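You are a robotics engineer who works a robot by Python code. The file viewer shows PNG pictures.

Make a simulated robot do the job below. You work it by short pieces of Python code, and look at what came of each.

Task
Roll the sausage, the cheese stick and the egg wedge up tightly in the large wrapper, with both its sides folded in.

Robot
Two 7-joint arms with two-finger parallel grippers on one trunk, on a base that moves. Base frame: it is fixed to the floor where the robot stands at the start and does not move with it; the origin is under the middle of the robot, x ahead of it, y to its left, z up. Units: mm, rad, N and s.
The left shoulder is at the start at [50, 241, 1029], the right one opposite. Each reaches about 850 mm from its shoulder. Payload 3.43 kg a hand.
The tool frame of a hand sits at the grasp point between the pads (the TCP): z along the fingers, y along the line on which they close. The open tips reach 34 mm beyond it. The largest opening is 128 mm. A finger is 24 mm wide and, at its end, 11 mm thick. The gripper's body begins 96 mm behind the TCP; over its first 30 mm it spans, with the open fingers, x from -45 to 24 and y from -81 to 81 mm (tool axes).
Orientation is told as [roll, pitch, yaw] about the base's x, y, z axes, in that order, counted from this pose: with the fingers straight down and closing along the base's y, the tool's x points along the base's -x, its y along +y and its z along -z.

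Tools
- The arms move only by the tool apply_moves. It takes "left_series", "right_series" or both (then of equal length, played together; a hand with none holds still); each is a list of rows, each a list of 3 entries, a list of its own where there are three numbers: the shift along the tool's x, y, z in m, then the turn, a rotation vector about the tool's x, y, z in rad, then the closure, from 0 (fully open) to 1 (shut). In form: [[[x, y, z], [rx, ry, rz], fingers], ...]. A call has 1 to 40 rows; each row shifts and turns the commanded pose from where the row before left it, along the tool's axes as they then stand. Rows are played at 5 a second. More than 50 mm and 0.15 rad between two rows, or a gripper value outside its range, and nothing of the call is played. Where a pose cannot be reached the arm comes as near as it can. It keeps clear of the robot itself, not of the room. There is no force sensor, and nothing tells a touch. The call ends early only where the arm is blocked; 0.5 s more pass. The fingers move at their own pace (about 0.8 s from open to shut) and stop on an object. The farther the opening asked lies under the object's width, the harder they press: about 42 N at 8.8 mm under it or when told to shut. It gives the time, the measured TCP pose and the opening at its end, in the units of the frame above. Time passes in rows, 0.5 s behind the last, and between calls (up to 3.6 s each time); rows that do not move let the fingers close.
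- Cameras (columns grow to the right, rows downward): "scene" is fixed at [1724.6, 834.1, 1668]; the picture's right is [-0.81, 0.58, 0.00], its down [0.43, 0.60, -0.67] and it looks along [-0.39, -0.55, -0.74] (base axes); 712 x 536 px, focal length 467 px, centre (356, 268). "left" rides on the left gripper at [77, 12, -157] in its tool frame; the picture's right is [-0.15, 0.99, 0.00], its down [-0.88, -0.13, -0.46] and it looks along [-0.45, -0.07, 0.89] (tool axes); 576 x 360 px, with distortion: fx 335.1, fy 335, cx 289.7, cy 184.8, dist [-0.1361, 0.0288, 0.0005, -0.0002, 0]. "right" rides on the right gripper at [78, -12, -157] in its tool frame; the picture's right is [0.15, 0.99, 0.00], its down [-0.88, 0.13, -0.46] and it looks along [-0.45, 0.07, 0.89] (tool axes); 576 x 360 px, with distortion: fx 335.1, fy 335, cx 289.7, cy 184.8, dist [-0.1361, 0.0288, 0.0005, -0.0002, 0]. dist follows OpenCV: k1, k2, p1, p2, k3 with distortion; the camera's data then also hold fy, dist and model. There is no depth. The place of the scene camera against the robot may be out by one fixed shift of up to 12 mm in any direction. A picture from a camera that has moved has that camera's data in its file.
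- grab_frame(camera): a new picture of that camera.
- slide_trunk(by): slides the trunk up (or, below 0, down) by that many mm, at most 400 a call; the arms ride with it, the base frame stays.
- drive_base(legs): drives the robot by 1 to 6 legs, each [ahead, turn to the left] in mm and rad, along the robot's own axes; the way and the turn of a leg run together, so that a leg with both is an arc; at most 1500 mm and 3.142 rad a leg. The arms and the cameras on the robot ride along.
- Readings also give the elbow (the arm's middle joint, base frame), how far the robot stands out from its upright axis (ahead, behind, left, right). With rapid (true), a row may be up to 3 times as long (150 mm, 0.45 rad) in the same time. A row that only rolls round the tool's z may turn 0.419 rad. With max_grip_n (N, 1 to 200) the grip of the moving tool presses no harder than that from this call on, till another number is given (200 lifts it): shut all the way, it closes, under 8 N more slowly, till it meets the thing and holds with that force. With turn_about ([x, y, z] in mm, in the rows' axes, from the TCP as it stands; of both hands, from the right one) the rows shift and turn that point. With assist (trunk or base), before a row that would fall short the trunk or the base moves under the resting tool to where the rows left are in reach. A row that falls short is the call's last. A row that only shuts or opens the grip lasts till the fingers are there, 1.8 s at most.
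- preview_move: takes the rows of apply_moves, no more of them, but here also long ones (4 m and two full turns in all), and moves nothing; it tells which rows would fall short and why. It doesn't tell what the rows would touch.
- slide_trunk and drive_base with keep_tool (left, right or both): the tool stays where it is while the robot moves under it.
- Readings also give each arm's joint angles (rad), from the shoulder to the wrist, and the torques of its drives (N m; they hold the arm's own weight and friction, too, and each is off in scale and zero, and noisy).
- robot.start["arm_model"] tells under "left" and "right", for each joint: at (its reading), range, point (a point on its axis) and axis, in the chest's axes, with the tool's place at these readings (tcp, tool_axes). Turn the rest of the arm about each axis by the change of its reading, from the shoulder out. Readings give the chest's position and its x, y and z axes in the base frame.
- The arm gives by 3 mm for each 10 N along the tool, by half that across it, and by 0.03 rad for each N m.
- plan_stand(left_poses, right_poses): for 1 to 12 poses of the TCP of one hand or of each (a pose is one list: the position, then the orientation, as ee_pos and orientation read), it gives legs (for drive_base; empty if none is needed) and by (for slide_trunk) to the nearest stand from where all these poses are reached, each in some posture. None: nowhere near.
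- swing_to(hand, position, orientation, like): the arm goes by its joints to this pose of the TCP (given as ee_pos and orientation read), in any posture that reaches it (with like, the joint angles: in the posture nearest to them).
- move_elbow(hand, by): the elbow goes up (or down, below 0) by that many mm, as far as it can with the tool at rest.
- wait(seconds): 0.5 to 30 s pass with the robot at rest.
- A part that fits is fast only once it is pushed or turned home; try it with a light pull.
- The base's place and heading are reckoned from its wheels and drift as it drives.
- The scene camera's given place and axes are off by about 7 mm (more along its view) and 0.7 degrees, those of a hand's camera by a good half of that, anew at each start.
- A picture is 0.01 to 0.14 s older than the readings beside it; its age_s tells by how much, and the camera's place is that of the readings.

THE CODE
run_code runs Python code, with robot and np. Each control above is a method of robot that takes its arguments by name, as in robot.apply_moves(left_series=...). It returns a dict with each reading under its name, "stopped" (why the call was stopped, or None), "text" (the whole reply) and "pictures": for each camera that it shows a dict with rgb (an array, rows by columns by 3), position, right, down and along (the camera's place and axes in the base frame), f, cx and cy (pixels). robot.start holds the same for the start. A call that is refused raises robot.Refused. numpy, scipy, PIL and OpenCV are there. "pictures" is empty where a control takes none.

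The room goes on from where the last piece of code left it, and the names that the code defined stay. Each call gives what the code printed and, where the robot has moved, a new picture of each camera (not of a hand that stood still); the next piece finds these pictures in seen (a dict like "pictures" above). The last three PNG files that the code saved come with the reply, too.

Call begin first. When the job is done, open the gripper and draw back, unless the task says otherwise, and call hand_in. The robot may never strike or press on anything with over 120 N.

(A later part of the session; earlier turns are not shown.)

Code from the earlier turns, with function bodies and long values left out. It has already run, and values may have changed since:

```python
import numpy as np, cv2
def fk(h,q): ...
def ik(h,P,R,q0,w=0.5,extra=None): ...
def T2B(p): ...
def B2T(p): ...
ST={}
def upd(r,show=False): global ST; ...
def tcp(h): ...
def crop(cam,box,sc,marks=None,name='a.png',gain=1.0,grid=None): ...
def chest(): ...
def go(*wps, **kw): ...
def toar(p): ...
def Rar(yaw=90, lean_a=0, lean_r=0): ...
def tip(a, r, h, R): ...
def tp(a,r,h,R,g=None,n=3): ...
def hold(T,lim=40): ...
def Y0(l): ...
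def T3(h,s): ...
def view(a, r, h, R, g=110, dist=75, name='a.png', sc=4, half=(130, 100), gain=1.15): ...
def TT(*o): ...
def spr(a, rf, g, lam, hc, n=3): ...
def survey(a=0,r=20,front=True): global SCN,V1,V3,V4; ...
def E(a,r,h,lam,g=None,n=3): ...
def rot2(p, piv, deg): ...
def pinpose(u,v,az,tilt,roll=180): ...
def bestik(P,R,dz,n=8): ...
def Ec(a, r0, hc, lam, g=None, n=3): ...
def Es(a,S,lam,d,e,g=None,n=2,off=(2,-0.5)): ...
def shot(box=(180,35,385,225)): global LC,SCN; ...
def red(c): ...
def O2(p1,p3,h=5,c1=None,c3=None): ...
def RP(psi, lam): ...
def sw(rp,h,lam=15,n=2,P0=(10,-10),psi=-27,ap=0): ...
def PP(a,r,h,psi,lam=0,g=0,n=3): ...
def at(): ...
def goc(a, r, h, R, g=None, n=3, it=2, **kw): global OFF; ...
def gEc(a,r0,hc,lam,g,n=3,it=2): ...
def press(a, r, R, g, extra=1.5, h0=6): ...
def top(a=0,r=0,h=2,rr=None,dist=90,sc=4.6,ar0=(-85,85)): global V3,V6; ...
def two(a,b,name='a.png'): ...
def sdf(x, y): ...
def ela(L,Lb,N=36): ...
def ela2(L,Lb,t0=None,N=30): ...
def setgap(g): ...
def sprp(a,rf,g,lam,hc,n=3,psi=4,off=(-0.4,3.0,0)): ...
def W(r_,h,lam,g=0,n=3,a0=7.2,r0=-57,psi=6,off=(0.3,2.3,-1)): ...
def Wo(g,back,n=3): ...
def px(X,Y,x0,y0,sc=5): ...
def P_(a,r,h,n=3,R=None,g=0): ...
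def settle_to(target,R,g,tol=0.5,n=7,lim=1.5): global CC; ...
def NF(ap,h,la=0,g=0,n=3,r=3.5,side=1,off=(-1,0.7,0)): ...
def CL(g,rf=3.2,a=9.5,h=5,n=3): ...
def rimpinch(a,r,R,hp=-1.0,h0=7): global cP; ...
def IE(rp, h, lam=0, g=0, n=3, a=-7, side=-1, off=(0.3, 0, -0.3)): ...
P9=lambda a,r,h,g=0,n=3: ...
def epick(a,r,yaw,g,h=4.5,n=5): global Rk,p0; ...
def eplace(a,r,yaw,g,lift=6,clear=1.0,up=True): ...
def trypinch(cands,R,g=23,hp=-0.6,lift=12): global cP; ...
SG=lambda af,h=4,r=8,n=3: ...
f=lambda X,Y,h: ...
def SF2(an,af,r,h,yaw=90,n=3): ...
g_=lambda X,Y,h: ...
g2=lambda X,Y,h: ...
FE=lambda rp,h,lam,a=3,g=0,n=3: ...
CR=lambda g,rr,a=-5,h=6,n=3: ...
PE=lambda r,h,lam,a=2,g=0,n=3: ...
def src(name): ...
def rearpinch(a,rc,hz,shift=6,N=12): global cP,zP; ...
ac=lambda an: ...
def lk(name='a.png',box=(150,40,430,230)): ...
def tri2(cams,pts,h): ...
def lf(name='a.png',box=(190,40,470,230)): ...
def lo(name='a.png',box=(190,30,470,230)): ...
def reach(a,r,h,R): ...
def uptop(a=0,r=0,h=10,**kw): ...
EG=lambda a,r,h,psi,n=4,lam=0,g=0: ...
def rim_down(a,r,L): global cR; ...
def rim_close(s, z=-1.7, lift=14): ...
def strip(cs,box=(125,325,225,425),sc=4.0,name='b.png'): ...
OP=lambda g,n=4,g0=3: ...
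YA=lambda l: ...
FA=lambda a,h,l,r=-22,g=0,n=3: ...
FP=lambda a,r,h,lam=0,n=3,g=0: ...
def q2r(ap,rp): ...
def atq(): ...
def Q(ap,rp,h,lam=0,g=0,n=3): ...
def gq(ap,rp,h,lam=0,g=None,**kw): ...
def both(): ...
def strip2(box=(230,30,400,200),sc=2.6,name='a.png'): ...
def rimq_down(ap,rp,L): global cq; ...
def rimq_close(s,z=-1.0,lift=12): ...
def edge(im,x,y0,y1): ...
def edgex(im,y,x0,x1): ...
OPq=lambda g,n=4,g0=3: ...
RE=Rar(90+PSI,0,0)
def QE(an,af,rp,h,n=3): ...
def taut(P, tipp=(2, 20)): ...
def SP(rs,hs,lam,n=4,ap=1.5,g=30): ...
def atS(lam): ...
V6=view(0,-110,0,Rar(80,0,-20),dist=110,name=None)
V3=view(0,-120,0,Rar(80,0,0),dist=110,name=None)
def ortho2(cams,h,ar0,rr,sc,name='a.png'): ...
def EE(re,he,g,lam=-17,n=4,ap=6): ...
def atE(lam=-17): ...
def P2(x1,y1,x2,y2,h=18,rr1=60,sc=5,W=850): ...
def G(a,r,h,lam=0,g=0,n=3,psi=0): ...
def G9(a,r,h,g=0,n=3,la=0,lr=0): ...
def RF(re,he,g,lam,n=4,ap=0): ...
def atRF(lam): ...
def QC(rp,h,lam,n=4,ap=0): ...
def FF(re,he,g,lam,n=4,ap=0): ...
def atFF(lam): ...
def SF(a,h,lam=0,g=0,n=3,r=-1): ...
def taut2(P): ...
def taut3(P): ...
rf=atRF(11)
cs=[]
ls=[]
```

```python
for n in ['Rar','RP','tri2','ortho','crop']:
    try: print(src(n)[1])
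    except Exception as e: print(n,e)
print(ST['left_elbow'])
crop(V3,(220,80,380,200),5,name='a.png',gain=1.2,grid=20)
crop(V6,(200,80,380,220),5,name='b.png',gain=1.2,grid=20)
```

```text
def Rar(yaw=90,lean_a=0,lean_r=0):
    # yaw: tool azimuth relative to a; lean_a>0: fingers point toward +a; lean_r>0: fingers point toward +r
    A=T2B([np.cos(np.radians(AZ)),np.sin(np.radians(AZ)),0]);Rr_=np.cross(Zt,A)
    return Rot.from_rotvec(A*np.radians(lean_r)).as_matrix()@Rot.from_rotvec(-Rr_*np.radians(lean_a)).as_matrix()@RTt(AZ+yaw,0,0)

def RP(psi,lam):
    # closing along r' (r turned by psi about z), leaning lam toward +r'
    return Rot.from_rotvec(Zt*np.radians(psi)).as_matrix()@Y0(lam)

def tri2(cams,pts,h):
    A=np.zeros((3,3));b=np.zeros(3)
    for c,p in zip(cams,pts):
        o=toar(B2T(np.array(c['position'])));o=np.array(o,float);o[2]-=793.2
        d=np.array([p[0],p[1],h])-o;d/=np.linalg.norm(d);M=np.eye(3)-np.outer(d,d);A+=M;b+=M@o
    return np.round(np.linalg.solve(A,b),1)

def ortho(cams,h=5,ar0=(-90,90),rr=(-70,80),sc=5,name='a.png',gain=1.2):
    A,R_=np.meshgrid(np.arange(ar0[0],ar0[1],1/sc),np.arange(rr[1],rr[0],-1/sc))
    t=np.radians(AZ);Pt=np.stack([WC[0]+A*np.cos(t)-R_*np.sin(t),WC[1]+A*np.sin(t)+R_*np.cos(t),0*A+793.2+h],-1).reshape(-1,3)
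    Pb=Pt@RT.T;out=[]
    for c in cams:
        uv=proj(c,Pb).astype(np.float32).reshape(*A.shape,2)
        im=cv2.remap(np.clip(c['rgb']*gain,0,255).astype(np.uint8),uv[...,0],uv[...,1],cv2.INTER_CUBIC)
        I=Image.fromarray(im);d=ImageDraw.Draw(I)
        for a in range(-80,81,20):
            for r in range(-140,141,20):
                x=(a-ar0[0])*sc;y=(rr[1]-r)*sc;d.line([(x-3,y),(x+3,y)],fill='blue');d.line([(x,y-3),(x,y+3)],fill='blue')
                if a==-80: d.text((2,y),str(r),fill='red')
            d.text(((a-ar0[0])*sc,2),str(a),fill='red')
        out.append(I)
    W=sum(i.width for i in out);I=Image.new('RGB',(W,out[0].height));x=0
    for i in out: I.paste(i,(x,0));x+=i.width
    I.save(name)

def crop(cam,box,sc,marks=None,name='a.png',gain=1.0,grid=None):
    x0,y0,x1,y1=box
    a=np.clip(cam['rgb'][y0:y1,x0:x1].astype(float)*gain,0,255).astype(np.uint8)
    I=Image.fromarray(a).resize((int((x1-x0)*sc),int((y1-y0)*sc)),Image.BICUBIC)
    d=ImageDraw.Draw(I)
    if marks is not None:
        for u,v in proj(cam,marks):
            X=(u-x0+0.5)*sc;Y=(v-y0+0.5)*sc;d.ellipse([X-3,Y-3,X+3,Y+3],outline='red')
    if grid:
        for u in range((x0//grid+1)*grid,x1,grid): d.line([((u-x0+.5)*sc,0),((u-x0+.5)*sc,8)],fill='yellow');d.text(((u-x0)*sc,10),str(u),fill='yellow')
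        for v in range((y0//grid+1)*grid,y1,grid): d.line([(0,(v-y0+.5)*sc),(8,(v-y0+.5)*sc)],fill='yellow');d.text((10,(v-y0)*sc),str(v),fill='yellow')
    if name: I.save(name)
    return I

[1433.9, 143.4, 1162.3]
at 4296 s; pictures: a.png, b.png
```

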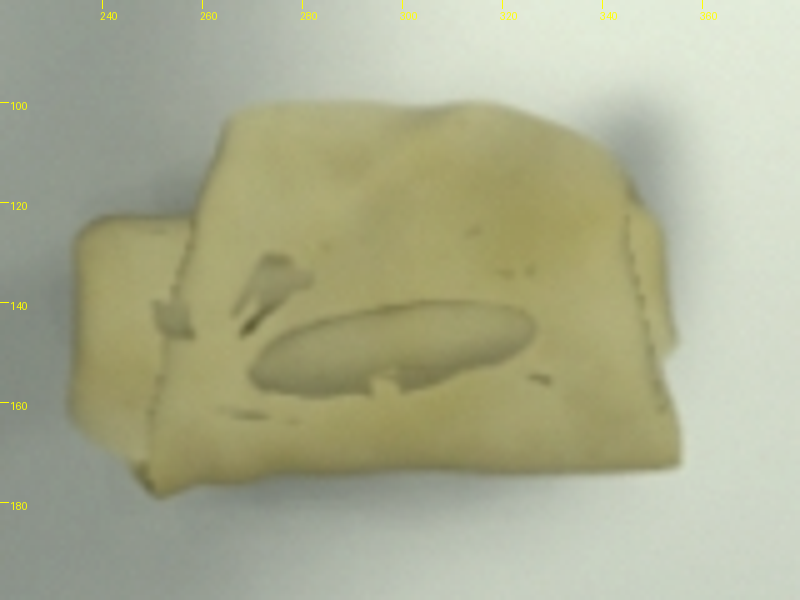

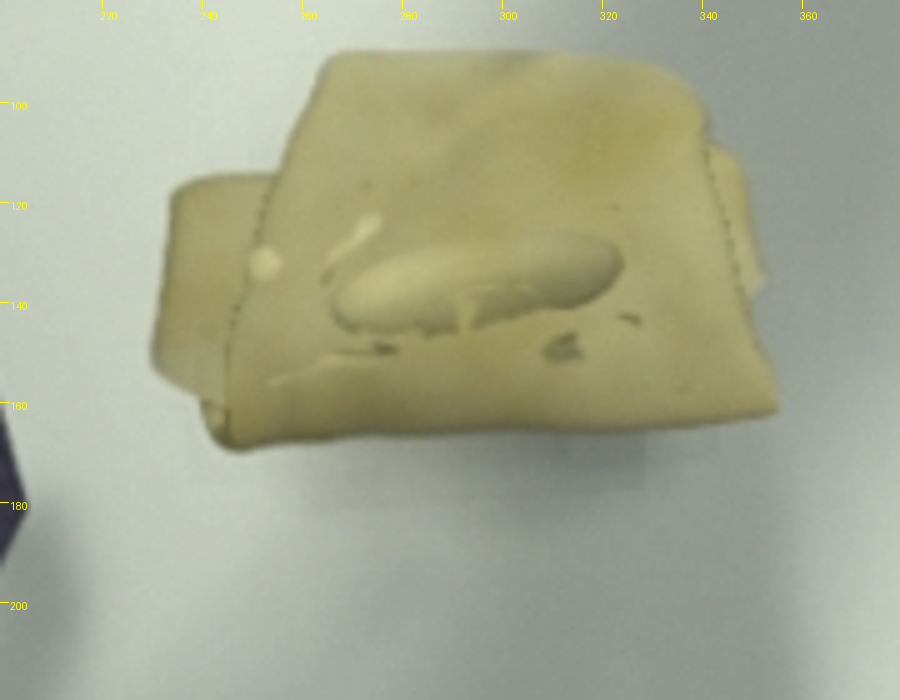

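```python
for nm,p in {'tail far corner':[(24.5,-49.5),(24.5,-53)],'egg':[(3.5,-5.5),(4.5,-9.5)],'rear near corner':[(-45.5,25),(-45,20)],'rear far':[(50,17),(52,13.5)],'core far front':[(53,-35),(54,-33.5)],'tail near':[(-39,-33),(-38,-37)],'dent':[(-12,-46),(-12,-47.5)]}.items():
    print(nm,tri2([V3,V6],p,12))
for c in (V3,V6): 
    o=np.array(toar(B2T(np.array(c['position']))),float);o[2]-=793.2;print(o)
```

```text
tail far corner [ 23.8 -51.2  19.6]
egg [ 3.8 -8.7 20.4]
rear near corner [-43.7  19.9  22.3]
rear far [49.6 13.6 19.4]
core far front [ 54.2 -34.1   8.6]
tail near [-37.4 -35.4  20.5]
dent [-11.9 -46.8  15.3]
[  -3.13 -111.63  290.12]
[ -0.89  18.15 308.98]
at 4296 s; pictures: none, as the robot has not moved
```

```python
O=np.array([1.,-7.]);PSI=-3
x=q2r(0,1.5)
go(tp(x[0],x[1],95,Rar(90,0,0),60,3),quiet=True)
go(tp(x[0],x[1],70,RP(PSI,0),58,6),quiet=True,astep=0.14)
setgap(58)
gq(0,1.0,36,0,58,n=3,it=2)
print(ST['left_elbow'])
cs=[];ls=[];both()
go(Q(0,1.0,22,0,58,3),quiet=True);both()
go(Q(0,1.0,13,0,58,3),quiet=True);both();print(atq())
strip(ls,box=(190,30,410,240),sc=2.6,name='a.png');strip(cs,box=(120,320,220,420),name='b.png',sc=5)
```

```text
gap set 59.5
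at [ 1.5 -5.7 36.1] off [2.3 1.1 3.4] gap 59.5
 q [ 0.4  1.3 36.1]
[1466.3, 155.4, 1149.9]
[-0.2  1.1 12.5]
at 4304 s; pictures: scene, left, a.png, b.png
```

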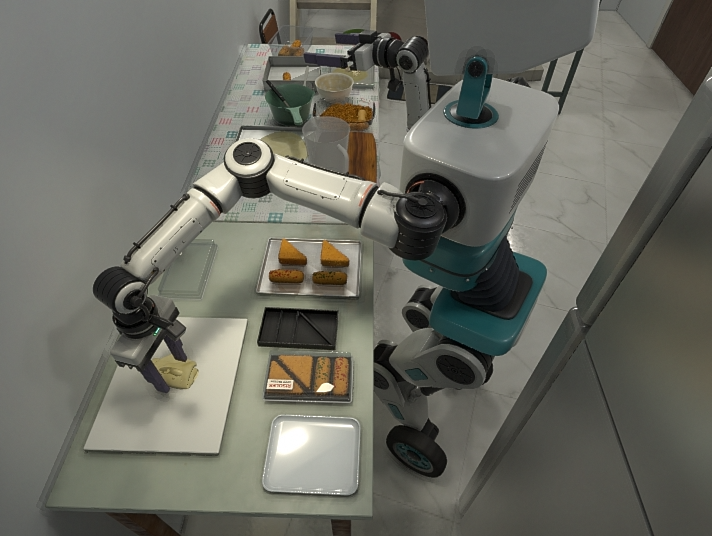

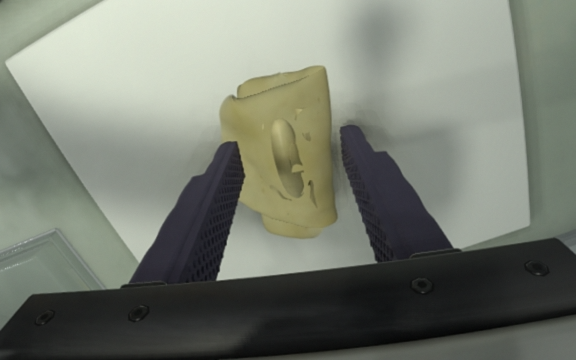

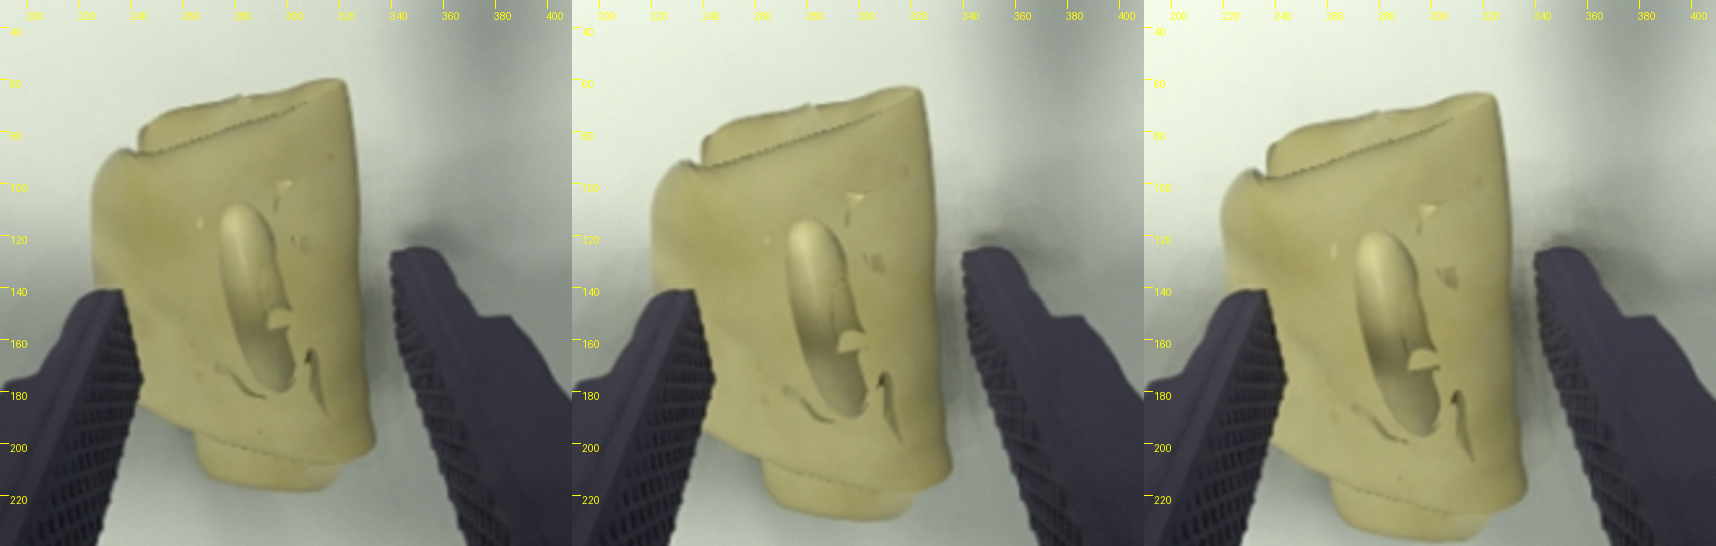

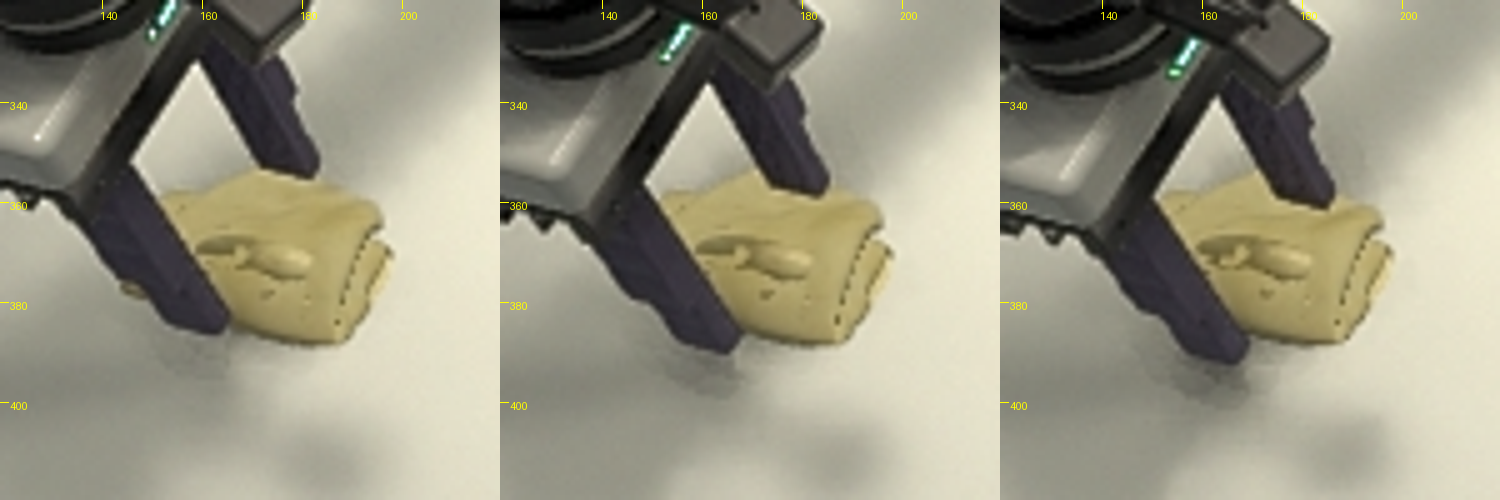

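```python
cs=[];ls=[]
go(Q(0,1.0,5,0,58,3),quiet=True);both();print(atq())
go(Q(0,-1.0,5,0,50,3),Q(0,-2.5,5,0,46,3),quiet=True,max_grip_n=4);both();print(atq(),ST['left_finger_gap'])
go(Q(0,-4,5,0,40,3),Q(0,-4,5,0,40,2),quiet=True,max_grip_n=4);both();print(atq(),ST['left_finger_gap'])
strip(ls,box=(190,30,410,260),sc=2.6,name='a.png');strip(cs,box=(120,320,220,420),name='b.png',sc=5)
```

```text
[-0.1  2.   4.7]
[-0.8 -2.   5.2] 45.6
[ 0.1 -3.9  5.2] 43.0
at 4311 s; pictures: scene, left, a.png, b.png
```

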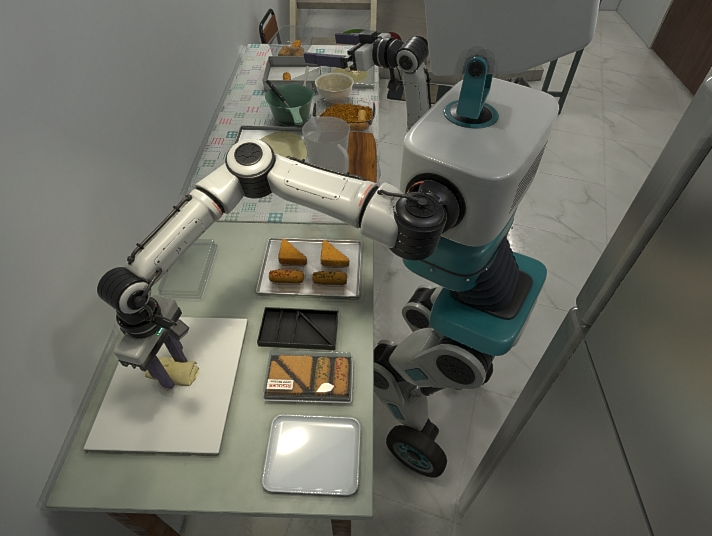

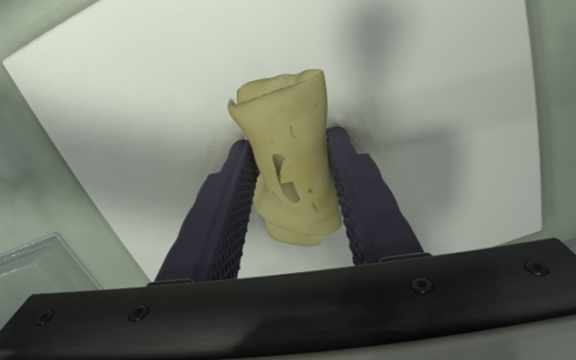

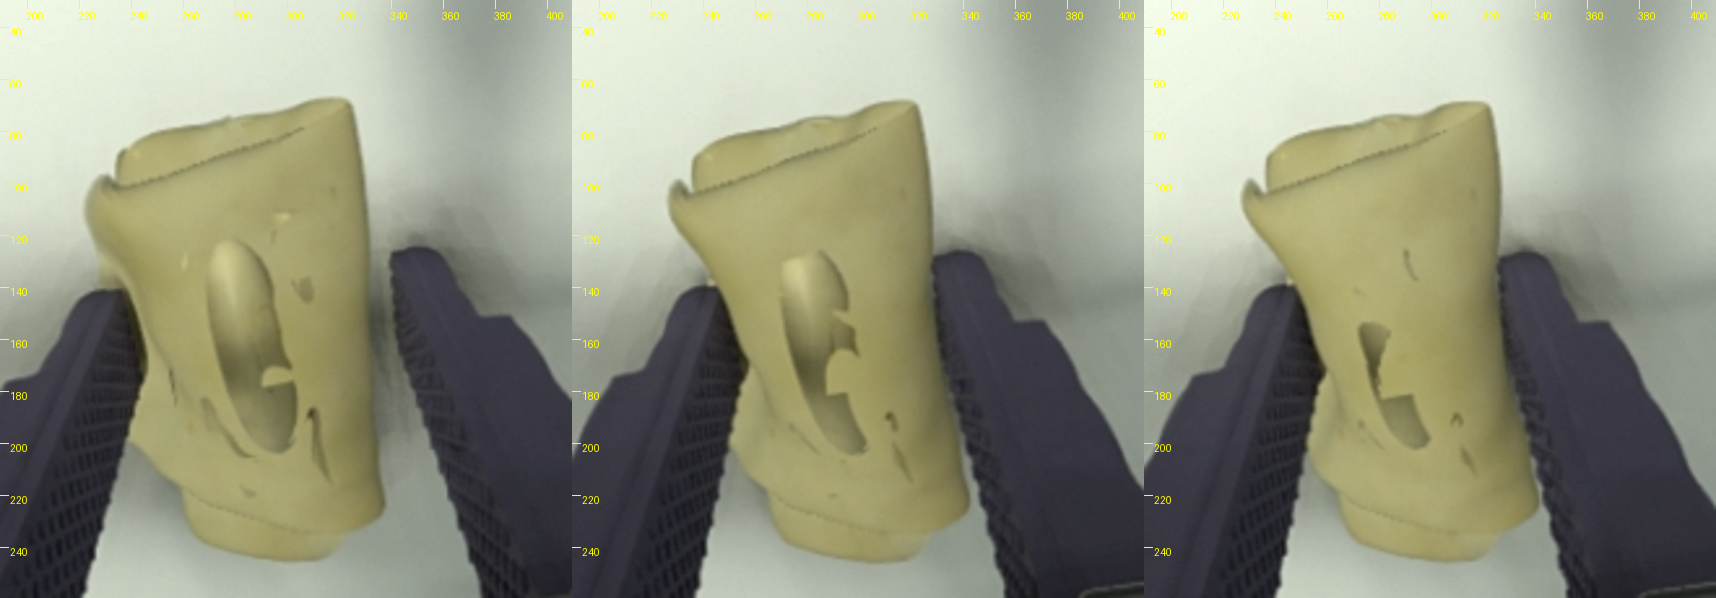

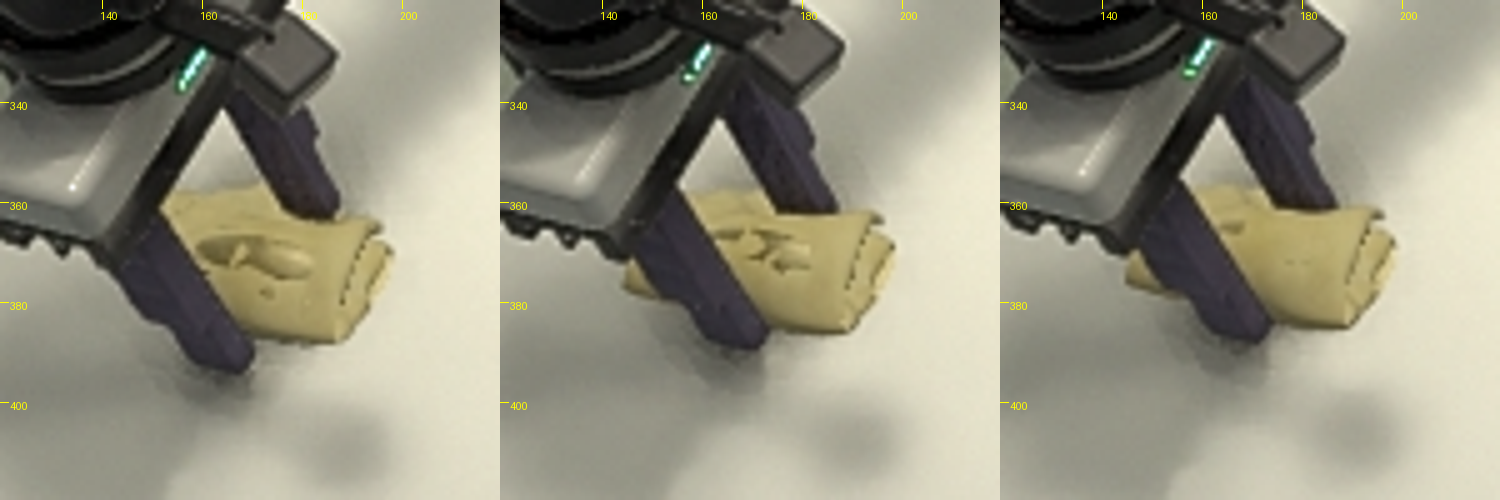

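```python
cs=[];ls=[]
go(Q(0,-4,5,0,35,4),Q(0,-4,5,0,35,4),quiet=True,max_grip_n=4);both();print(atq(),ST['left_finger_gap'])
strip(ls,box=(190,30,410,260),sc=3.4,name='a.png');strip(cs,box=(120,320,220,420),name='b.png',sc=6)
import types
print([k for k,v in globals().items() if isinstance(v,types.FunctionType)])
print(src('mv')[1]);print(src('tip')[1])
print(ST['left_elbow'],ST.get('left_joints'),list(ST.keys()))
```

```text
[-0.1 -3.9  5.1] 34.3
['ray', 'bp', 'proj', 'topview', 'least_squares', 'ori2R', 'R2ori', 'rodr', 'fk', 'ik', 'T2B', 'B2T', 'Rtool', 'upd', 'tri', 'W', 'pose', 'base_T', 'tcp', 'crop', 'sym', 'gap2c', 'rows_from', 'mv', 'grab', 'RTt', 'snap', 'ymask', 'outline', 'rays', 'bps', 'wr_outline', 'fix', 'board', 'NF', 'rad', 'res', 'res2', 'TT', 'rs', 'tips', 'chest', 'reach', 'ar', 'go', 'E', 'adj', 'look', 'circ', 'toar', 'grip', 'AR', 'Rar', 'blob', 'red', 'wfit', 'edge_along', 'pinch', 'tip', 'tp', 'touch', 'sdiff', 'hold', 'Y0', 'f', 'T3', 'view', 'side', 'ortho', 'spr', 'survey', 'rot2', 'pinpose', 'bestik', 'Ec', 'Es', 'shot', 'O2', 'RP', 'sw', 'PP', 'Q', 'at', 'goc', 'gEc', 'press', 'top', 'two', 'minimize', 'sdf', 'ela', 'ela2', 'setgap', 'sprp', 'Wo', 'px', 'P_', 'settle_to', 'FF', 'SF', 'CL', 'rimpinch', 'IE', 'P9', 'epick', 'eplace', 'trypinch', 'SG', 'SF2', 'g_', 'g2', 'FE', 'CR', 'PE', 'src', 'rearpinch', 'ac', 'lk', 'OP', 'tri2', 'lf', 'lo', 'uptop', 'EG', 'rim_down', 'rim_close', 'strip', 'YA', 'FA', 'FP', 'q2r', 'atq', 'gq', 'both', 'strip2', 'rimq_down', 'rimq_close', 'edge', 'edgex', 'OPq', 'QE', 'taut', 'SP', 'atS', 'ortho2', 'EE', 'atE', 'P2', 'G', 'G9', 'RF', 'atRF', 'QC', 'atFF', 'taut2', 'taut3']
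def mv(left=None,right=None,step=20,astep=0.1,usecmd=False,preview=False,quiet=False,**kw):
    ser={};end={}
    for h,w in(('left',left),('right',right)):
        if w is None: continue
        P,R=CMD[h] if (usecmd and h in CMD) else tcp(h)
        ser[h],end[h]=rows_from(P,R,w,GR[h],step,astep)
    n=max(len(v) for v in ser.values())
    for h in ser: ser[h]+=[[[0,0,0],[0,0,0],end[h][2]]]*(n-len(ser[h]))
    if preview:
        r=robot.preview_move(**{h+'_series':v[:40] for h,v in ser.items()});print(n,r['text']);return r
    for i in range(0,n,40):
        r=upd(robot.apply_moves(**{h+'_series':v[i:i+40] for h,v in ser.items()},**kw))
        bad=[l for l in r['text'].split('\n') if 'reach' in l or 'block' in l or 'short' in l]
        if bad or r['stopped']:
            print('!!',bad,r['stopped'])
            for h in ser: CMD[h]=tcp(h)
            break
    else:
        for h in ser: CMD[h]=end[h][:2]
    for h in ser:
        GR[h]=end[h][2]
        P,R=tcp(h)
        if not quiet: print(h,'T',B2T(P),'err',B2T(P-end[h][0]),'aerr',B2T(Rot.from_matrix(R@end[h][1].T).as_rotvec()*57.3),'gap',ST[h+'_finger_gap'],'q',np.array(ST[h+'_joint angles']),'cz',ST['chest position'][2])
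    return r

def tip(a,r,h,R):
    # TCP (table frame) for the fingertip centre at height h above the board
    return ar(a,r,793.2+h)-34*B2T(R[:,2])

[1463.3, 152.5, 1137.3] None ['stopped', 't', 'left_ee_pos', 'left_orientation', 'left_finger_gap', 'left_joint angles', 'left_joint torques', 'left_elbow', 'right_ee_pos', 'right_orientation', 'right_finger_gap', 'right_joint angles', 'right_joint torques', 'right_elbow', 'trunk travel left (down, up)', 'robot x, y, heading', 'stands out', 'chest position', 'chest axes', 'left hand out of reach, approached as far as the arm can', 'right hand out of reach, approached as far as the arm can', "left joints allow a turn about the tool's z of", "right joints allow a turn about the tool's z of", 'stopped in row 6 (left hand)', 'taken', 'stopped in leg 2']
at 4319 s; pictures: scene, left, a.png, b.png
```

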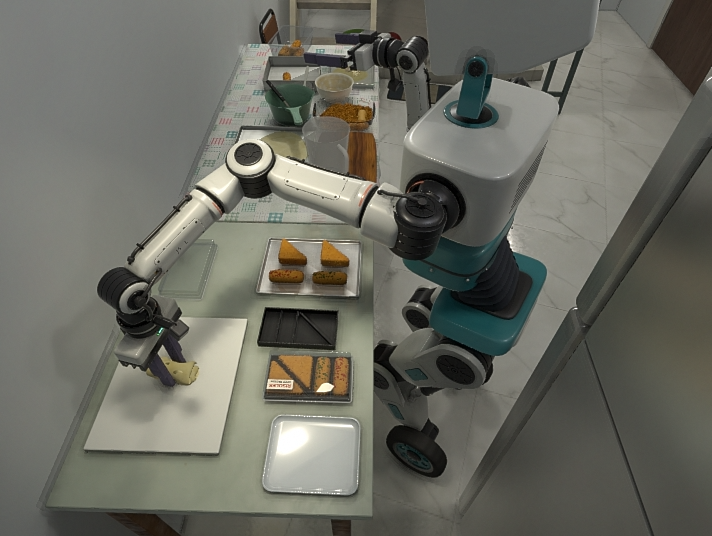

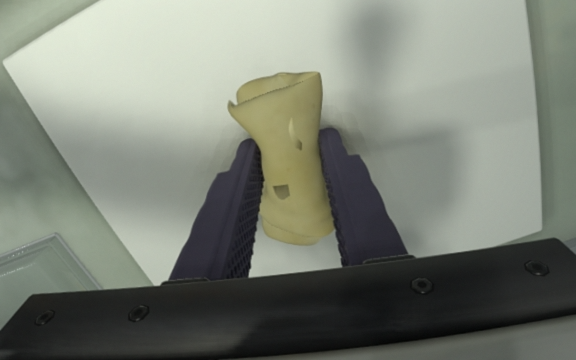

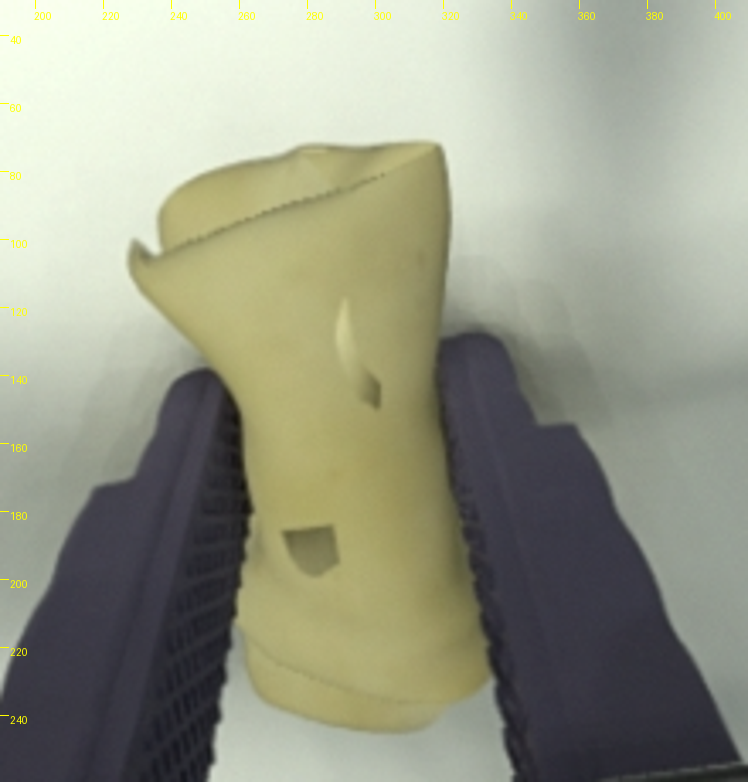

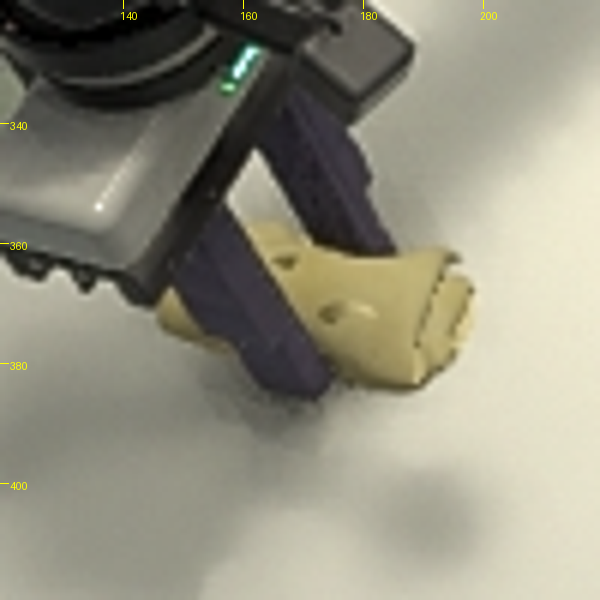

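```python
for n in ['fk','ik','reach','bestik','chest','RTt','Y0']:
    print(src(n)[1])
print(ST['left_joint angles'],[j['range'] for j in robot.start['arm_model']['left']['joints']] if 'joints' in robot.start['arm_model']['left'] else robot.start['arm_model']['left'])
print(np.round(B2T(RE),2) if RE.ndim==1 else np.round(np.array([B2T(RE[:,i]) for i in range(3)]),2))
```

```text
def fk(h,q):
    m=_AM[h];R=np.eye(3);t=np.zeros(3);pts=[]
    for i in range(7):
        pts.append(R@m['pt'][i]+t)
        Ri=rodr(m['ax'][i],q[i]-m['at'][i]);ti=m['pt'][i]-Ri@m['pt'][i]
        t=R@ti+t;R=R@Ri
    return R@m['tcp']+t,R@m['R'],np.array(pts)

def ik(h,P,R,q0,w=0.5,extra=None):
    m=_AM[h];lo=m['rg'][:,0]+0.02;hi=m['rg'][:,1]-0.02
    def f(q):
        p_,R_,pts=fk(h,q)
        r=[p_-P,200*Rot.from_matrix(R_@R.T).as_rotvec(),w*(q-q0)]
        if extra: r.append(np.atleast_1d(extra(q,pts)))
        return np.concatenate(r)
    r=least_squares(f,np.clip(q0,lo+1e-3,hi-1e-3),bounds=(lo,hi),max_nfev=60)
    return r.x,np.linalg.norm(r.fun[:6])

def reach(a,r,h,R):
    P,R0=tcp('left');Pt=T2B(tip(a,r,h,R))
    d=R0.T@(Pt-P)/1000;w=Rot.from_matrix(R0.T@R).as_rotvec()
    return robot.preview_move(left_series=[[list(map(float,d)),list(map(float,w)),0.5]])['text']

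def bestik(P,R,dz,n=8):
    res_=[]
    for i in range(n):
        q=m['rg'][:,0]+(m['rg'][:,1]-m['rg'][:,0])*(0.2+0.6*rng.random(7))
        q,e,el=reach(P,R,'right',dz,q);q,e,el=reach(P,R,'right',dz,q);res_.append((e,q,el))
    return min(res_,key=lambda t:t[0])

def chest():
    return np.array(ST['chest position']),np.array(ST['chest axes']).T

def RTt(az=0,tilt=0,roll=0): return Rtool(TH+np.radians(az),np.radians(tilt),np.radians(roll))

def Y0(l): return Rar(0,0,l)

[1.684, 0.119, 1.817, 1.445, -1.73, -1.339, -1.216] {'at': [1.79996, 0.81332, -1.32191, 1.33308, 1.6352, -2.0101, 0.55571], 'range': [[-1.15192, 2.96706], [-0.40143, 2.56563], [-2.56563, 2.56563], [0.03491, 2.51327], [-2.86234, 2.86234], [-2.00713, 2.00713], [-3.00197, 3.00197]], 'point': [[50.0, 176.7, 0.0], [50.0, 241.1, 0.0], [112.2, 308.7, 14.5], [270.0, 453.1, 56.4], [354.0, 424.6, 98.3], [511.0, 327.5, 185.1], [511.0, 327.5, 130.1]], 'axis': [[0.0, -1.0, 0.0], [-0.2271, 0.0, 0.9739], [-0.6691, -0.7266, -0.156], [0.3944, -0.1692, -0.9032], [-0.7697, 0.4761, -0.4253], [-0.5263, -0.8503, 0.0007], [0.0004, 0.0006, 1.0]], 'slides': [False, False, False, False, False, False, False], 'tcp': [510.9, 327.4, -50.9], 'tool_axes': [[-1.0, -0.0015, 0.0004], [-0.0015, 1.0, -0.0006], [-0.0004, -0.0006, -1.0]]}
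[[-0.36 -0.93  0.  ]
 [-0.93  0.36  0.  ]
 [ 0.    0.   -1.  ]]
at 4319 s; pictures: none, as the robot has not moved
```

```python
cp,cR=chest()
q0=np.array(ST['left_joint angles'])
p_,R_,pts=fk('left',q0);print(cR@p_+cp,tcp('left')[0],cR@pts[3]+cp,ST['left_elbow'])
def toA(pb):
    t=np.array(toar(B2T(pb)),float);t[2]-=793.2;return np.round(t)
print('shoulder',toA(cR@pts[1]+cp),'elbow',toA(cR@pts[3]+cp),'wrist',toA(cR@pts[5]+cp))
def solveA(a,r,h,R,q0,zel=1150,w=0.05):
    P=T2B(tip(a,r,h,R));Pc=cR.T@(P-cp);Rc=cR.T@R
    q,e=ik('left',Pc,Rc,q0,w=0.5,extra=lambda q,pts:w*((cR@pts[3]+cp)[2]-zel))
    _,_,pts=fk('left',q);return q,e,toA(cR@pts[3]+cp),toA(cR@pts[5]+cp)
for yaw in (90,0):
  for sgn in (1,-1):
    q=q0.copy()
    if yaw==90: q[6]+=0
    for l in range(0,71,10):
        R=Rar(yaw,0,sgn*l)
        q,e,el,wr=solveA(0,0,5,R,q)
        print(yaw,sgn*l,round(e,1),np.round(q,2),'el',el,'wr',wr)
```

```text
[1745.62  226.13  832.79] [1745.   225.9  832.3] [1464.48  153.78 1137.49] [1463.3, 152.5, 1137.3]
shoulder [-432. -215.  315.] elbow [-128. -270.  344.] wrist [  5.  -9. 276.]
90 0 0.0 [ 1.73  0.15  1.86  1.45 -1.77 -1.28  0.39] el [-127. -260.  357.] wr [  0.   0. 275.]
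90 10 0.0 [ 1.73  0.02  1.88  1.54 -1.82 -1.11  0.45] el [-136. -301.  357.] wr [  0. -47. 271.]
90 20 0.0 [ 1.73 -0.1   1.93  1.61 -1.92 -0.92  0.58] el [-148. -335.  357.] wr [  0. -92. 259.]
90 30 0.0 [ 1.73 -0.19  2.01  1.64 -2.11 -0.74  0.79] el [-161. -360.  357.] wr [   0. -135.  239.]
90 40 0.0 [ 1.74 -0.24  2.12  1.64 -2.46 -0.59  1.15] el [-169. -376.  356.] wr [   0. -174.  212.]
90 50 0.1 [ 1.69 -0.29  2.18  1.61 -2.84 -0.56  1.57] el [-176. -389.  340.] wr [  -0. -207.  179.]
90 60 1.8 [ 1.5  -0.38  2.04  1.53 -2.84 -0.66  1.71] el [-193. -411.  284.] wr [   2. -232.  141.]
90 70 12.5 [ 1.29 -0.38  1.86  1.36 -2.84 -0.85  1.83] el [-203. -406.  227.] wr [  17. -248.   97.]
90 0 0.0 [ 1.73  0.15  1.86  1.45 -1.77 -1.28  0.39] el [-127. -260.  357.] wr [  0.   0. 275.]
90 -10 0.0 [ 1.74  0.3   1.89  1.32 -1.76 -1.43  0.36] el [-124. -213.  357.] wr [  0.  47. 271.]
90 -20 0.0 [ 1.76  0.47  1.96  1.16 -1.8  -1.54  0.38] el [-129. -161.  357.] wr [  0.  92. 259.]
90 -30 0.0 [ 1.8   0.68  2.15  0.95 -1.95 -1.6   0.45] el [-146. -100.  356.] wr [  0. 135. 239.]
90 -40 0.2 [ 1.79  0.95  2.55  0.67 -2.25 -1.66  0.6 ] el [-180.  -33.  335.] wr [ -0. 173. 212.]
90 -50 5.0 [ 1.24  1.04  2.55  0.18 -1.65 -1.94  0.76] el [-210.   -6.  252.] wr [ -6. 203. 182.]
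90 -60 24.2 [ 1.08  1.07  2.55  0.13 -1.38 -1.99  0.79] el [-226.    3.  234.] wr [-26. 214. 156.]
90 -70 45.1 [ 0.88  1.08  2.55  0.05 -1.07 -1.99  0.84] el [-244.   12.  216.] wr [-45. 220. 128.]
0 0 0.0 [ 1.73  0.15  1.86  1.45 -1.77 -1.28 -1.18] el [-127. -260.  357.] wr [  0.  -0. 275.]
0 10 0.0 [ 1.73  0.02  1.88  1.54 -1.82 -1.11 -1.12] el [-136. -301.  357.] wr [  0. -47. 271.]
0 20 0.0 [ 1.73 -0.1   1.93  1.61 -1.92 -0.92 -1.  ] el [-148. -335.  357.] wr [  0. -92. 259.]
0 30 0.0 [ 1.73 -0.19  2.01  1.64 -2.11 -0.74 -0.78] el [-161. -360.  357.] wr [   0. -135.  239.]
0 40 0.0 [ 1.74 -0.24  2.12  1.64 -2.46 -0.59 -0.42] el [-169. -376.  356.] wr [   0. -174.  212.]
0 50 0.1 [ 1.69 -0.29  2.18  1.61 -2.84 -0.56  0.  ] el [-176. -389.  340.] wr [   0. -207.  179.]
0 60 1.8 [ 1.5  -0.38  2.04  1.53 -2.84 -0.66  0.14] el [-193. -411.  284.] wr [   2. -232.  141.]
0 70 12.5 [ 1.29 -0.38  1.86  1.36 -2.84 -0.85  0.26] el [-203. -406.  227.] wr [  17. -248.   97.]
0 0 0.0 [ 1.73  0.15  1.86  1.45 -1.77 -1.28 -1.18] el [-127. -260.  357.] wr [  0.  -0. 275.]
0 -10 0.0 [ 1.74  0.3   1.89  1.32 -1.76 -1.43 -1.21] el [-124. -213.  357.] wr [  0.  47. 271.]
0 -20 0.0 [ 1.76  0.47  1.96  1.16 -1.8  -1.54 -1.19] el [-129. -161.  357.] wr [  0.  92. 259.]
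0 -30 0.0 [ 1.8   0.68  2.15  0.95 -1.95 -1.6  -1.12] el [-146. -100.  356.] wr [  0. 135. 239.]
0 -40 0.2 [ 1.79  0.95  2.55  0.67 -2.25 -1.66 -0.97] el [-180.  -33.  335.] wr [ -0. 173. 212.]
0 -50 5.0 [ 1.24  1.04  2.55  0.18 -1.65 -1.94 -0.81] el [-210.   -6.  252.] wr [ -5. 203. 182.]
0 -60 24.2 [ 1.08  1.07  2.55  0.13 -1.38 -1.99 -0.78] el [-226.    3.  234.] wr [-26. 214. 156.]
0 -70 45.1 [ 0.88  1.08  2.55  0.05 -1.07 -1.99 -0.73] el [-244.   12.  216.] wr [-45. 220. 128.]
at 4319 s; pictures: none, as the robot has not moved
```

```python
cs=[];ls=[]
go(Q(0,-4,5,0,44,3),Q(0,-7,5,0,60,3),Q(0,-12,5,0,84,4),quiet=True,max_grip_n=200);both()
go(Q(0,-12,45,0,84,4),quiet=True);both()
strip(cs,box=(120,320,220,420),name='b.png',sc=5)
uptop(2,-10,h=12,rr=(-80,60),ar0=(-75,75),sc=5)
```

```text
at 4328 s; pictures: scene, left, b.png, a.png
```

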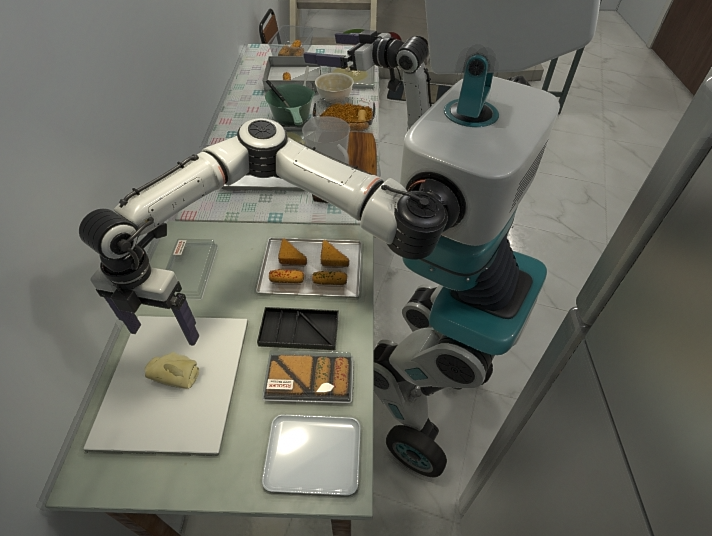

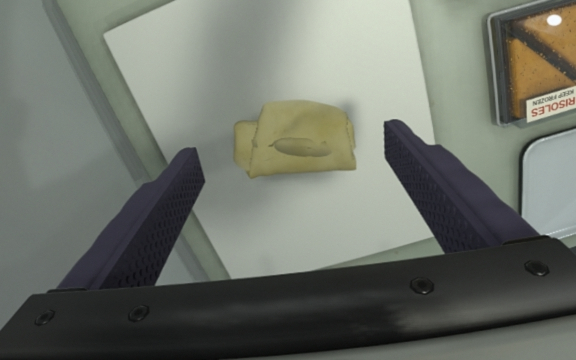

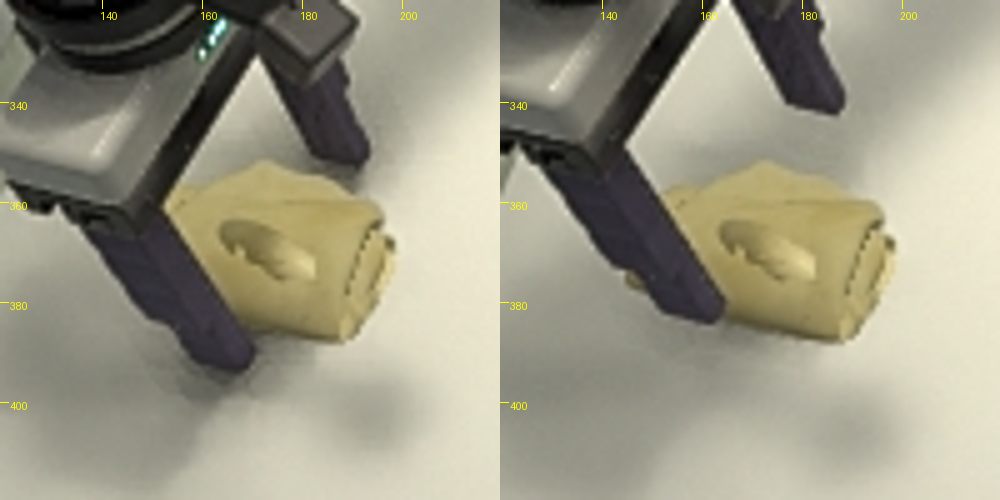

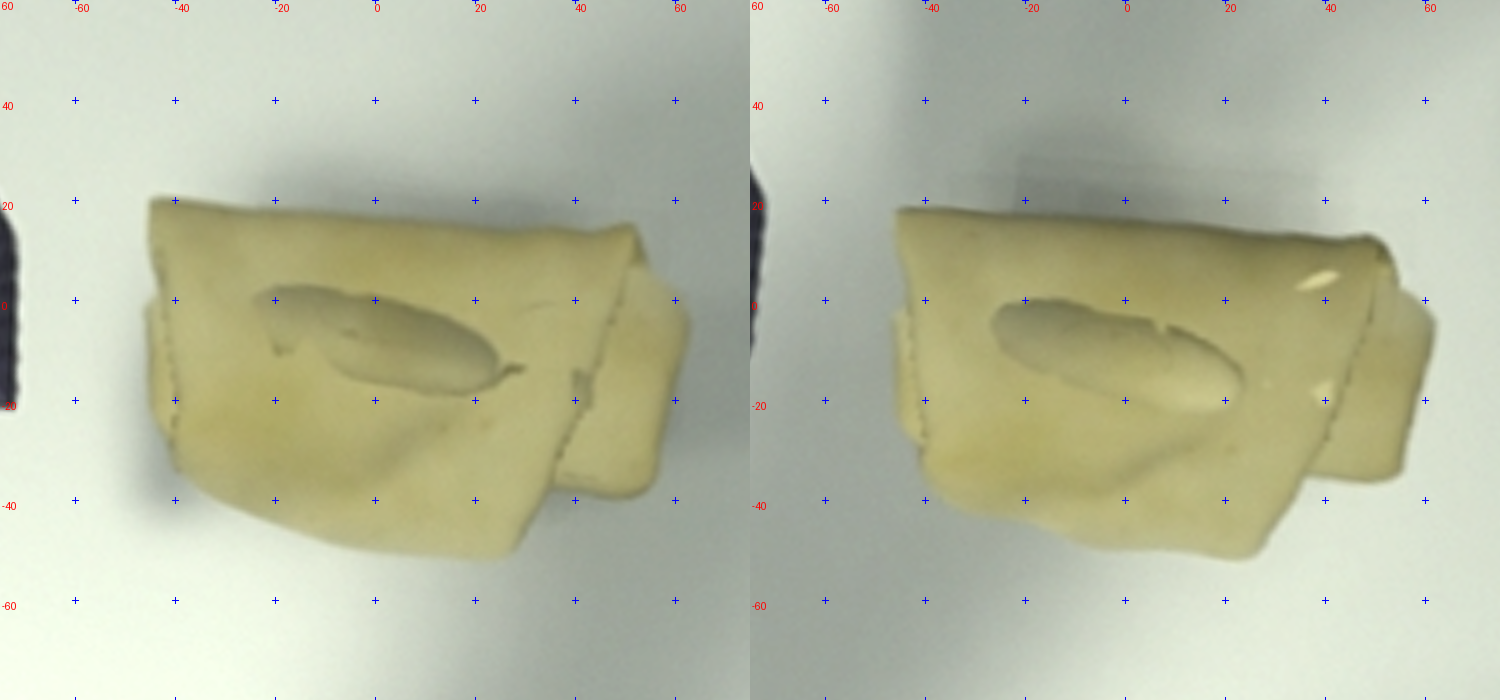

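```python
F1=view(5,-15,12,Rar(90,0,40),g=110,dist=60,name='a.png',sc=5,half=(110,70))
print(ST['left_elbow'])
go(tp(0,-10,110,Rar(90,0,0),110,6),quiet=True,astep=0.14)
go(tp(0,-10,110,Rar(0,0,0),110,6),quiet=True,astep=0.14)
N1=view(-10,-10,12,Rar(0,40,0),g=110,dist=70,name='b.png',sc=5,half=(100,80))
print(ST['left_elbow'])
go(tp(0,-10,110,Rar(0,0,0),110,6),quiet=True,astep=0.14);print(ST['left_elbow'],ST['left_joint angles'])
```

```text
[1319.2, 167.6, 933.0]
[1449.7, 146.2, 1098.1]
[1468.1, 154.2, 1122.2] [1.597, 0.122, 1.393, 1.408, -1.581, -1.761, -1.171]
at 4338 s; pictures: scene, left, a.png, b.png
```

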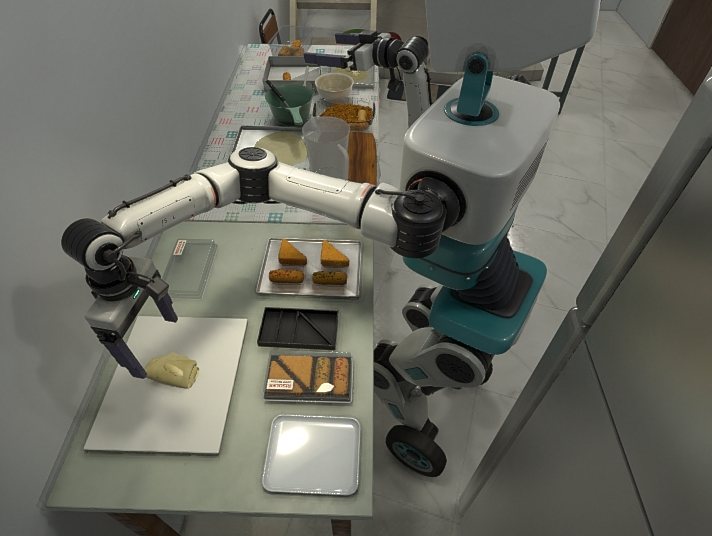

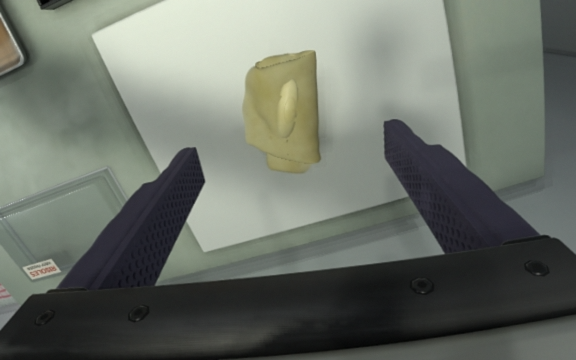

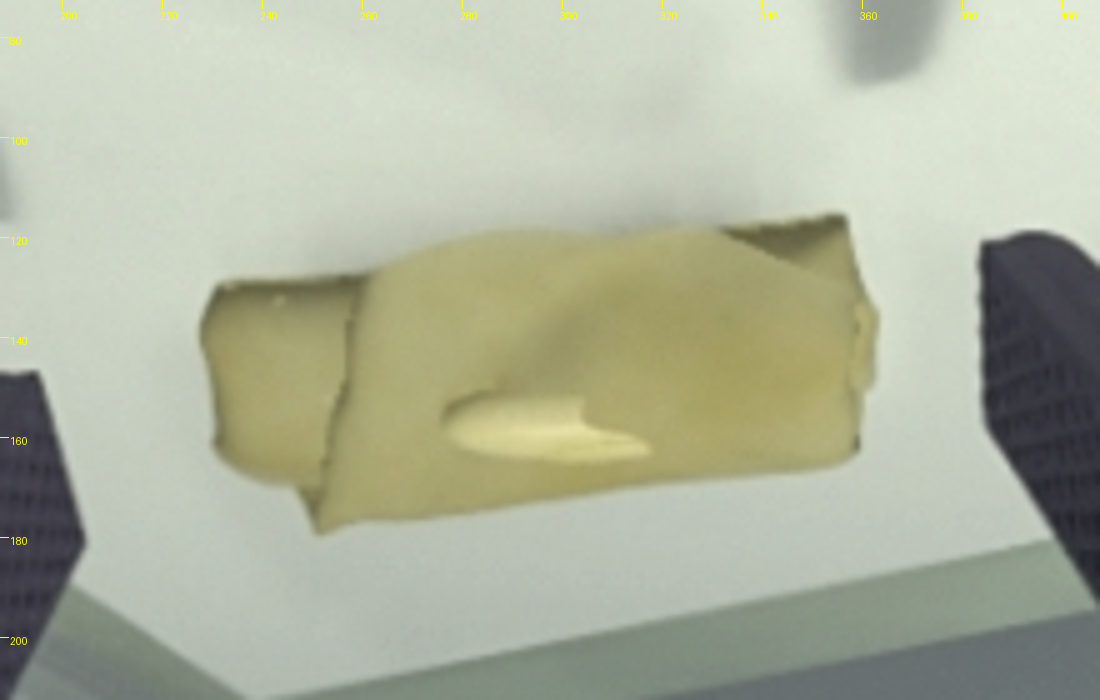

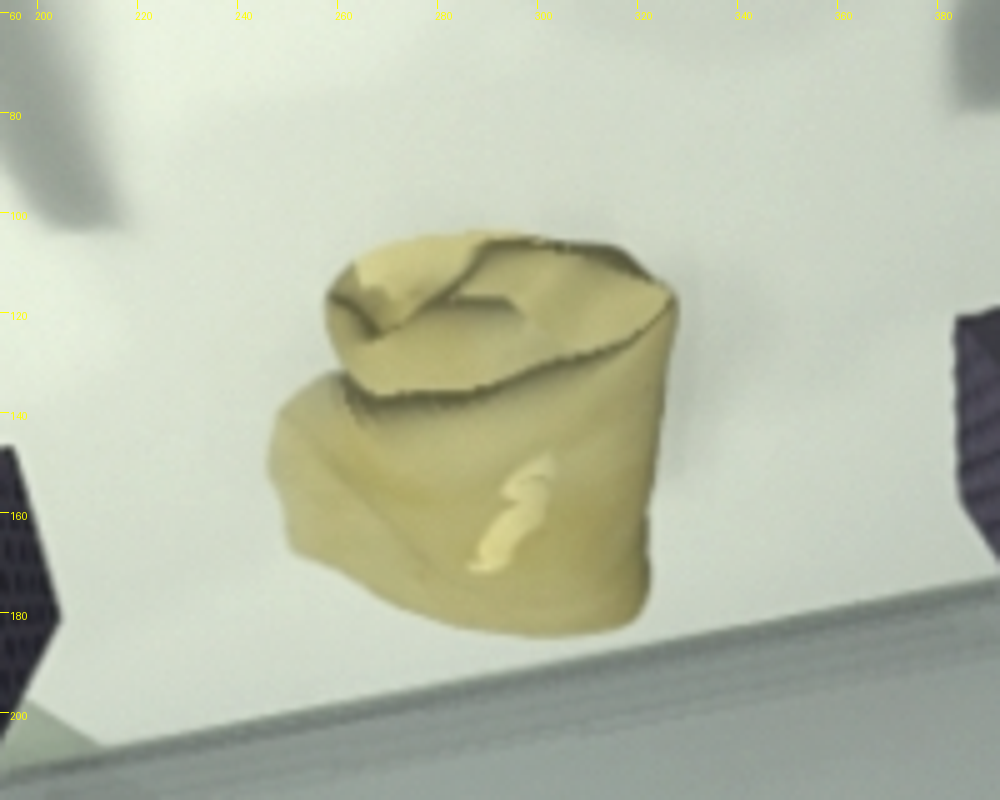

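```python
def RI(re_,he,g,lam,n=4,ap=5):
    l=np.radians(lam);return Q(ap,re_-g/2*np.cos(l),he-g/2*np.sin(l),lam,g,n)
def both_tips(lam):
    l=np.radians(lam);p=atq();g=ST['left_finger_gap'];n=np.array([np.cos(l),np.sin(l)])
    print('a',p[0],'front',np.round(p[1:]-g/2*n,1),'rear',np.round(p[1:]+g/2*n,1),'gap',g,'elbow z',ST['left_elbow'][2])
O=np.array([1.,-7.]);PSI=-3
lam=-27
x=q2r(5,0)
go(tp(x[0],x[1],70,RP(PSI,lam),58,6),quiet=True,astep=0.14,max_grip_n=200);setgap(58)
l=np.radians(lam);gq(5,30-29*np.cos(l),16-29*np.sin(l),lam,58,n=4,it=2);both_tips(lam)
cs=[];ls=[];both()
go(RI(29,7.5,58,lam),quiet=True);both_tips(lam);both()
strip(ls,box=(170,30,410,260),sc=3,name='a.png');strip(cs,box=(120,320,220,420),name='b.png',sc=5)
```

```text
gap set 58.2
at [ 6.5 -5.8 29.9] off [2.3 0.7 3.9] gap 58.2
 q [ 5.4  1.5 29.9]
a 5.4 front [-24.4  43.1] rear [27.4 16.7] gap 58.2 elbow z 1123.2
a 5.6 front [-21.1  32.8] rear [30.7  6.4] gap 58.2 elbow z 1115.9
at 4343 s; pictures: scene, left, a.png, b.png
```

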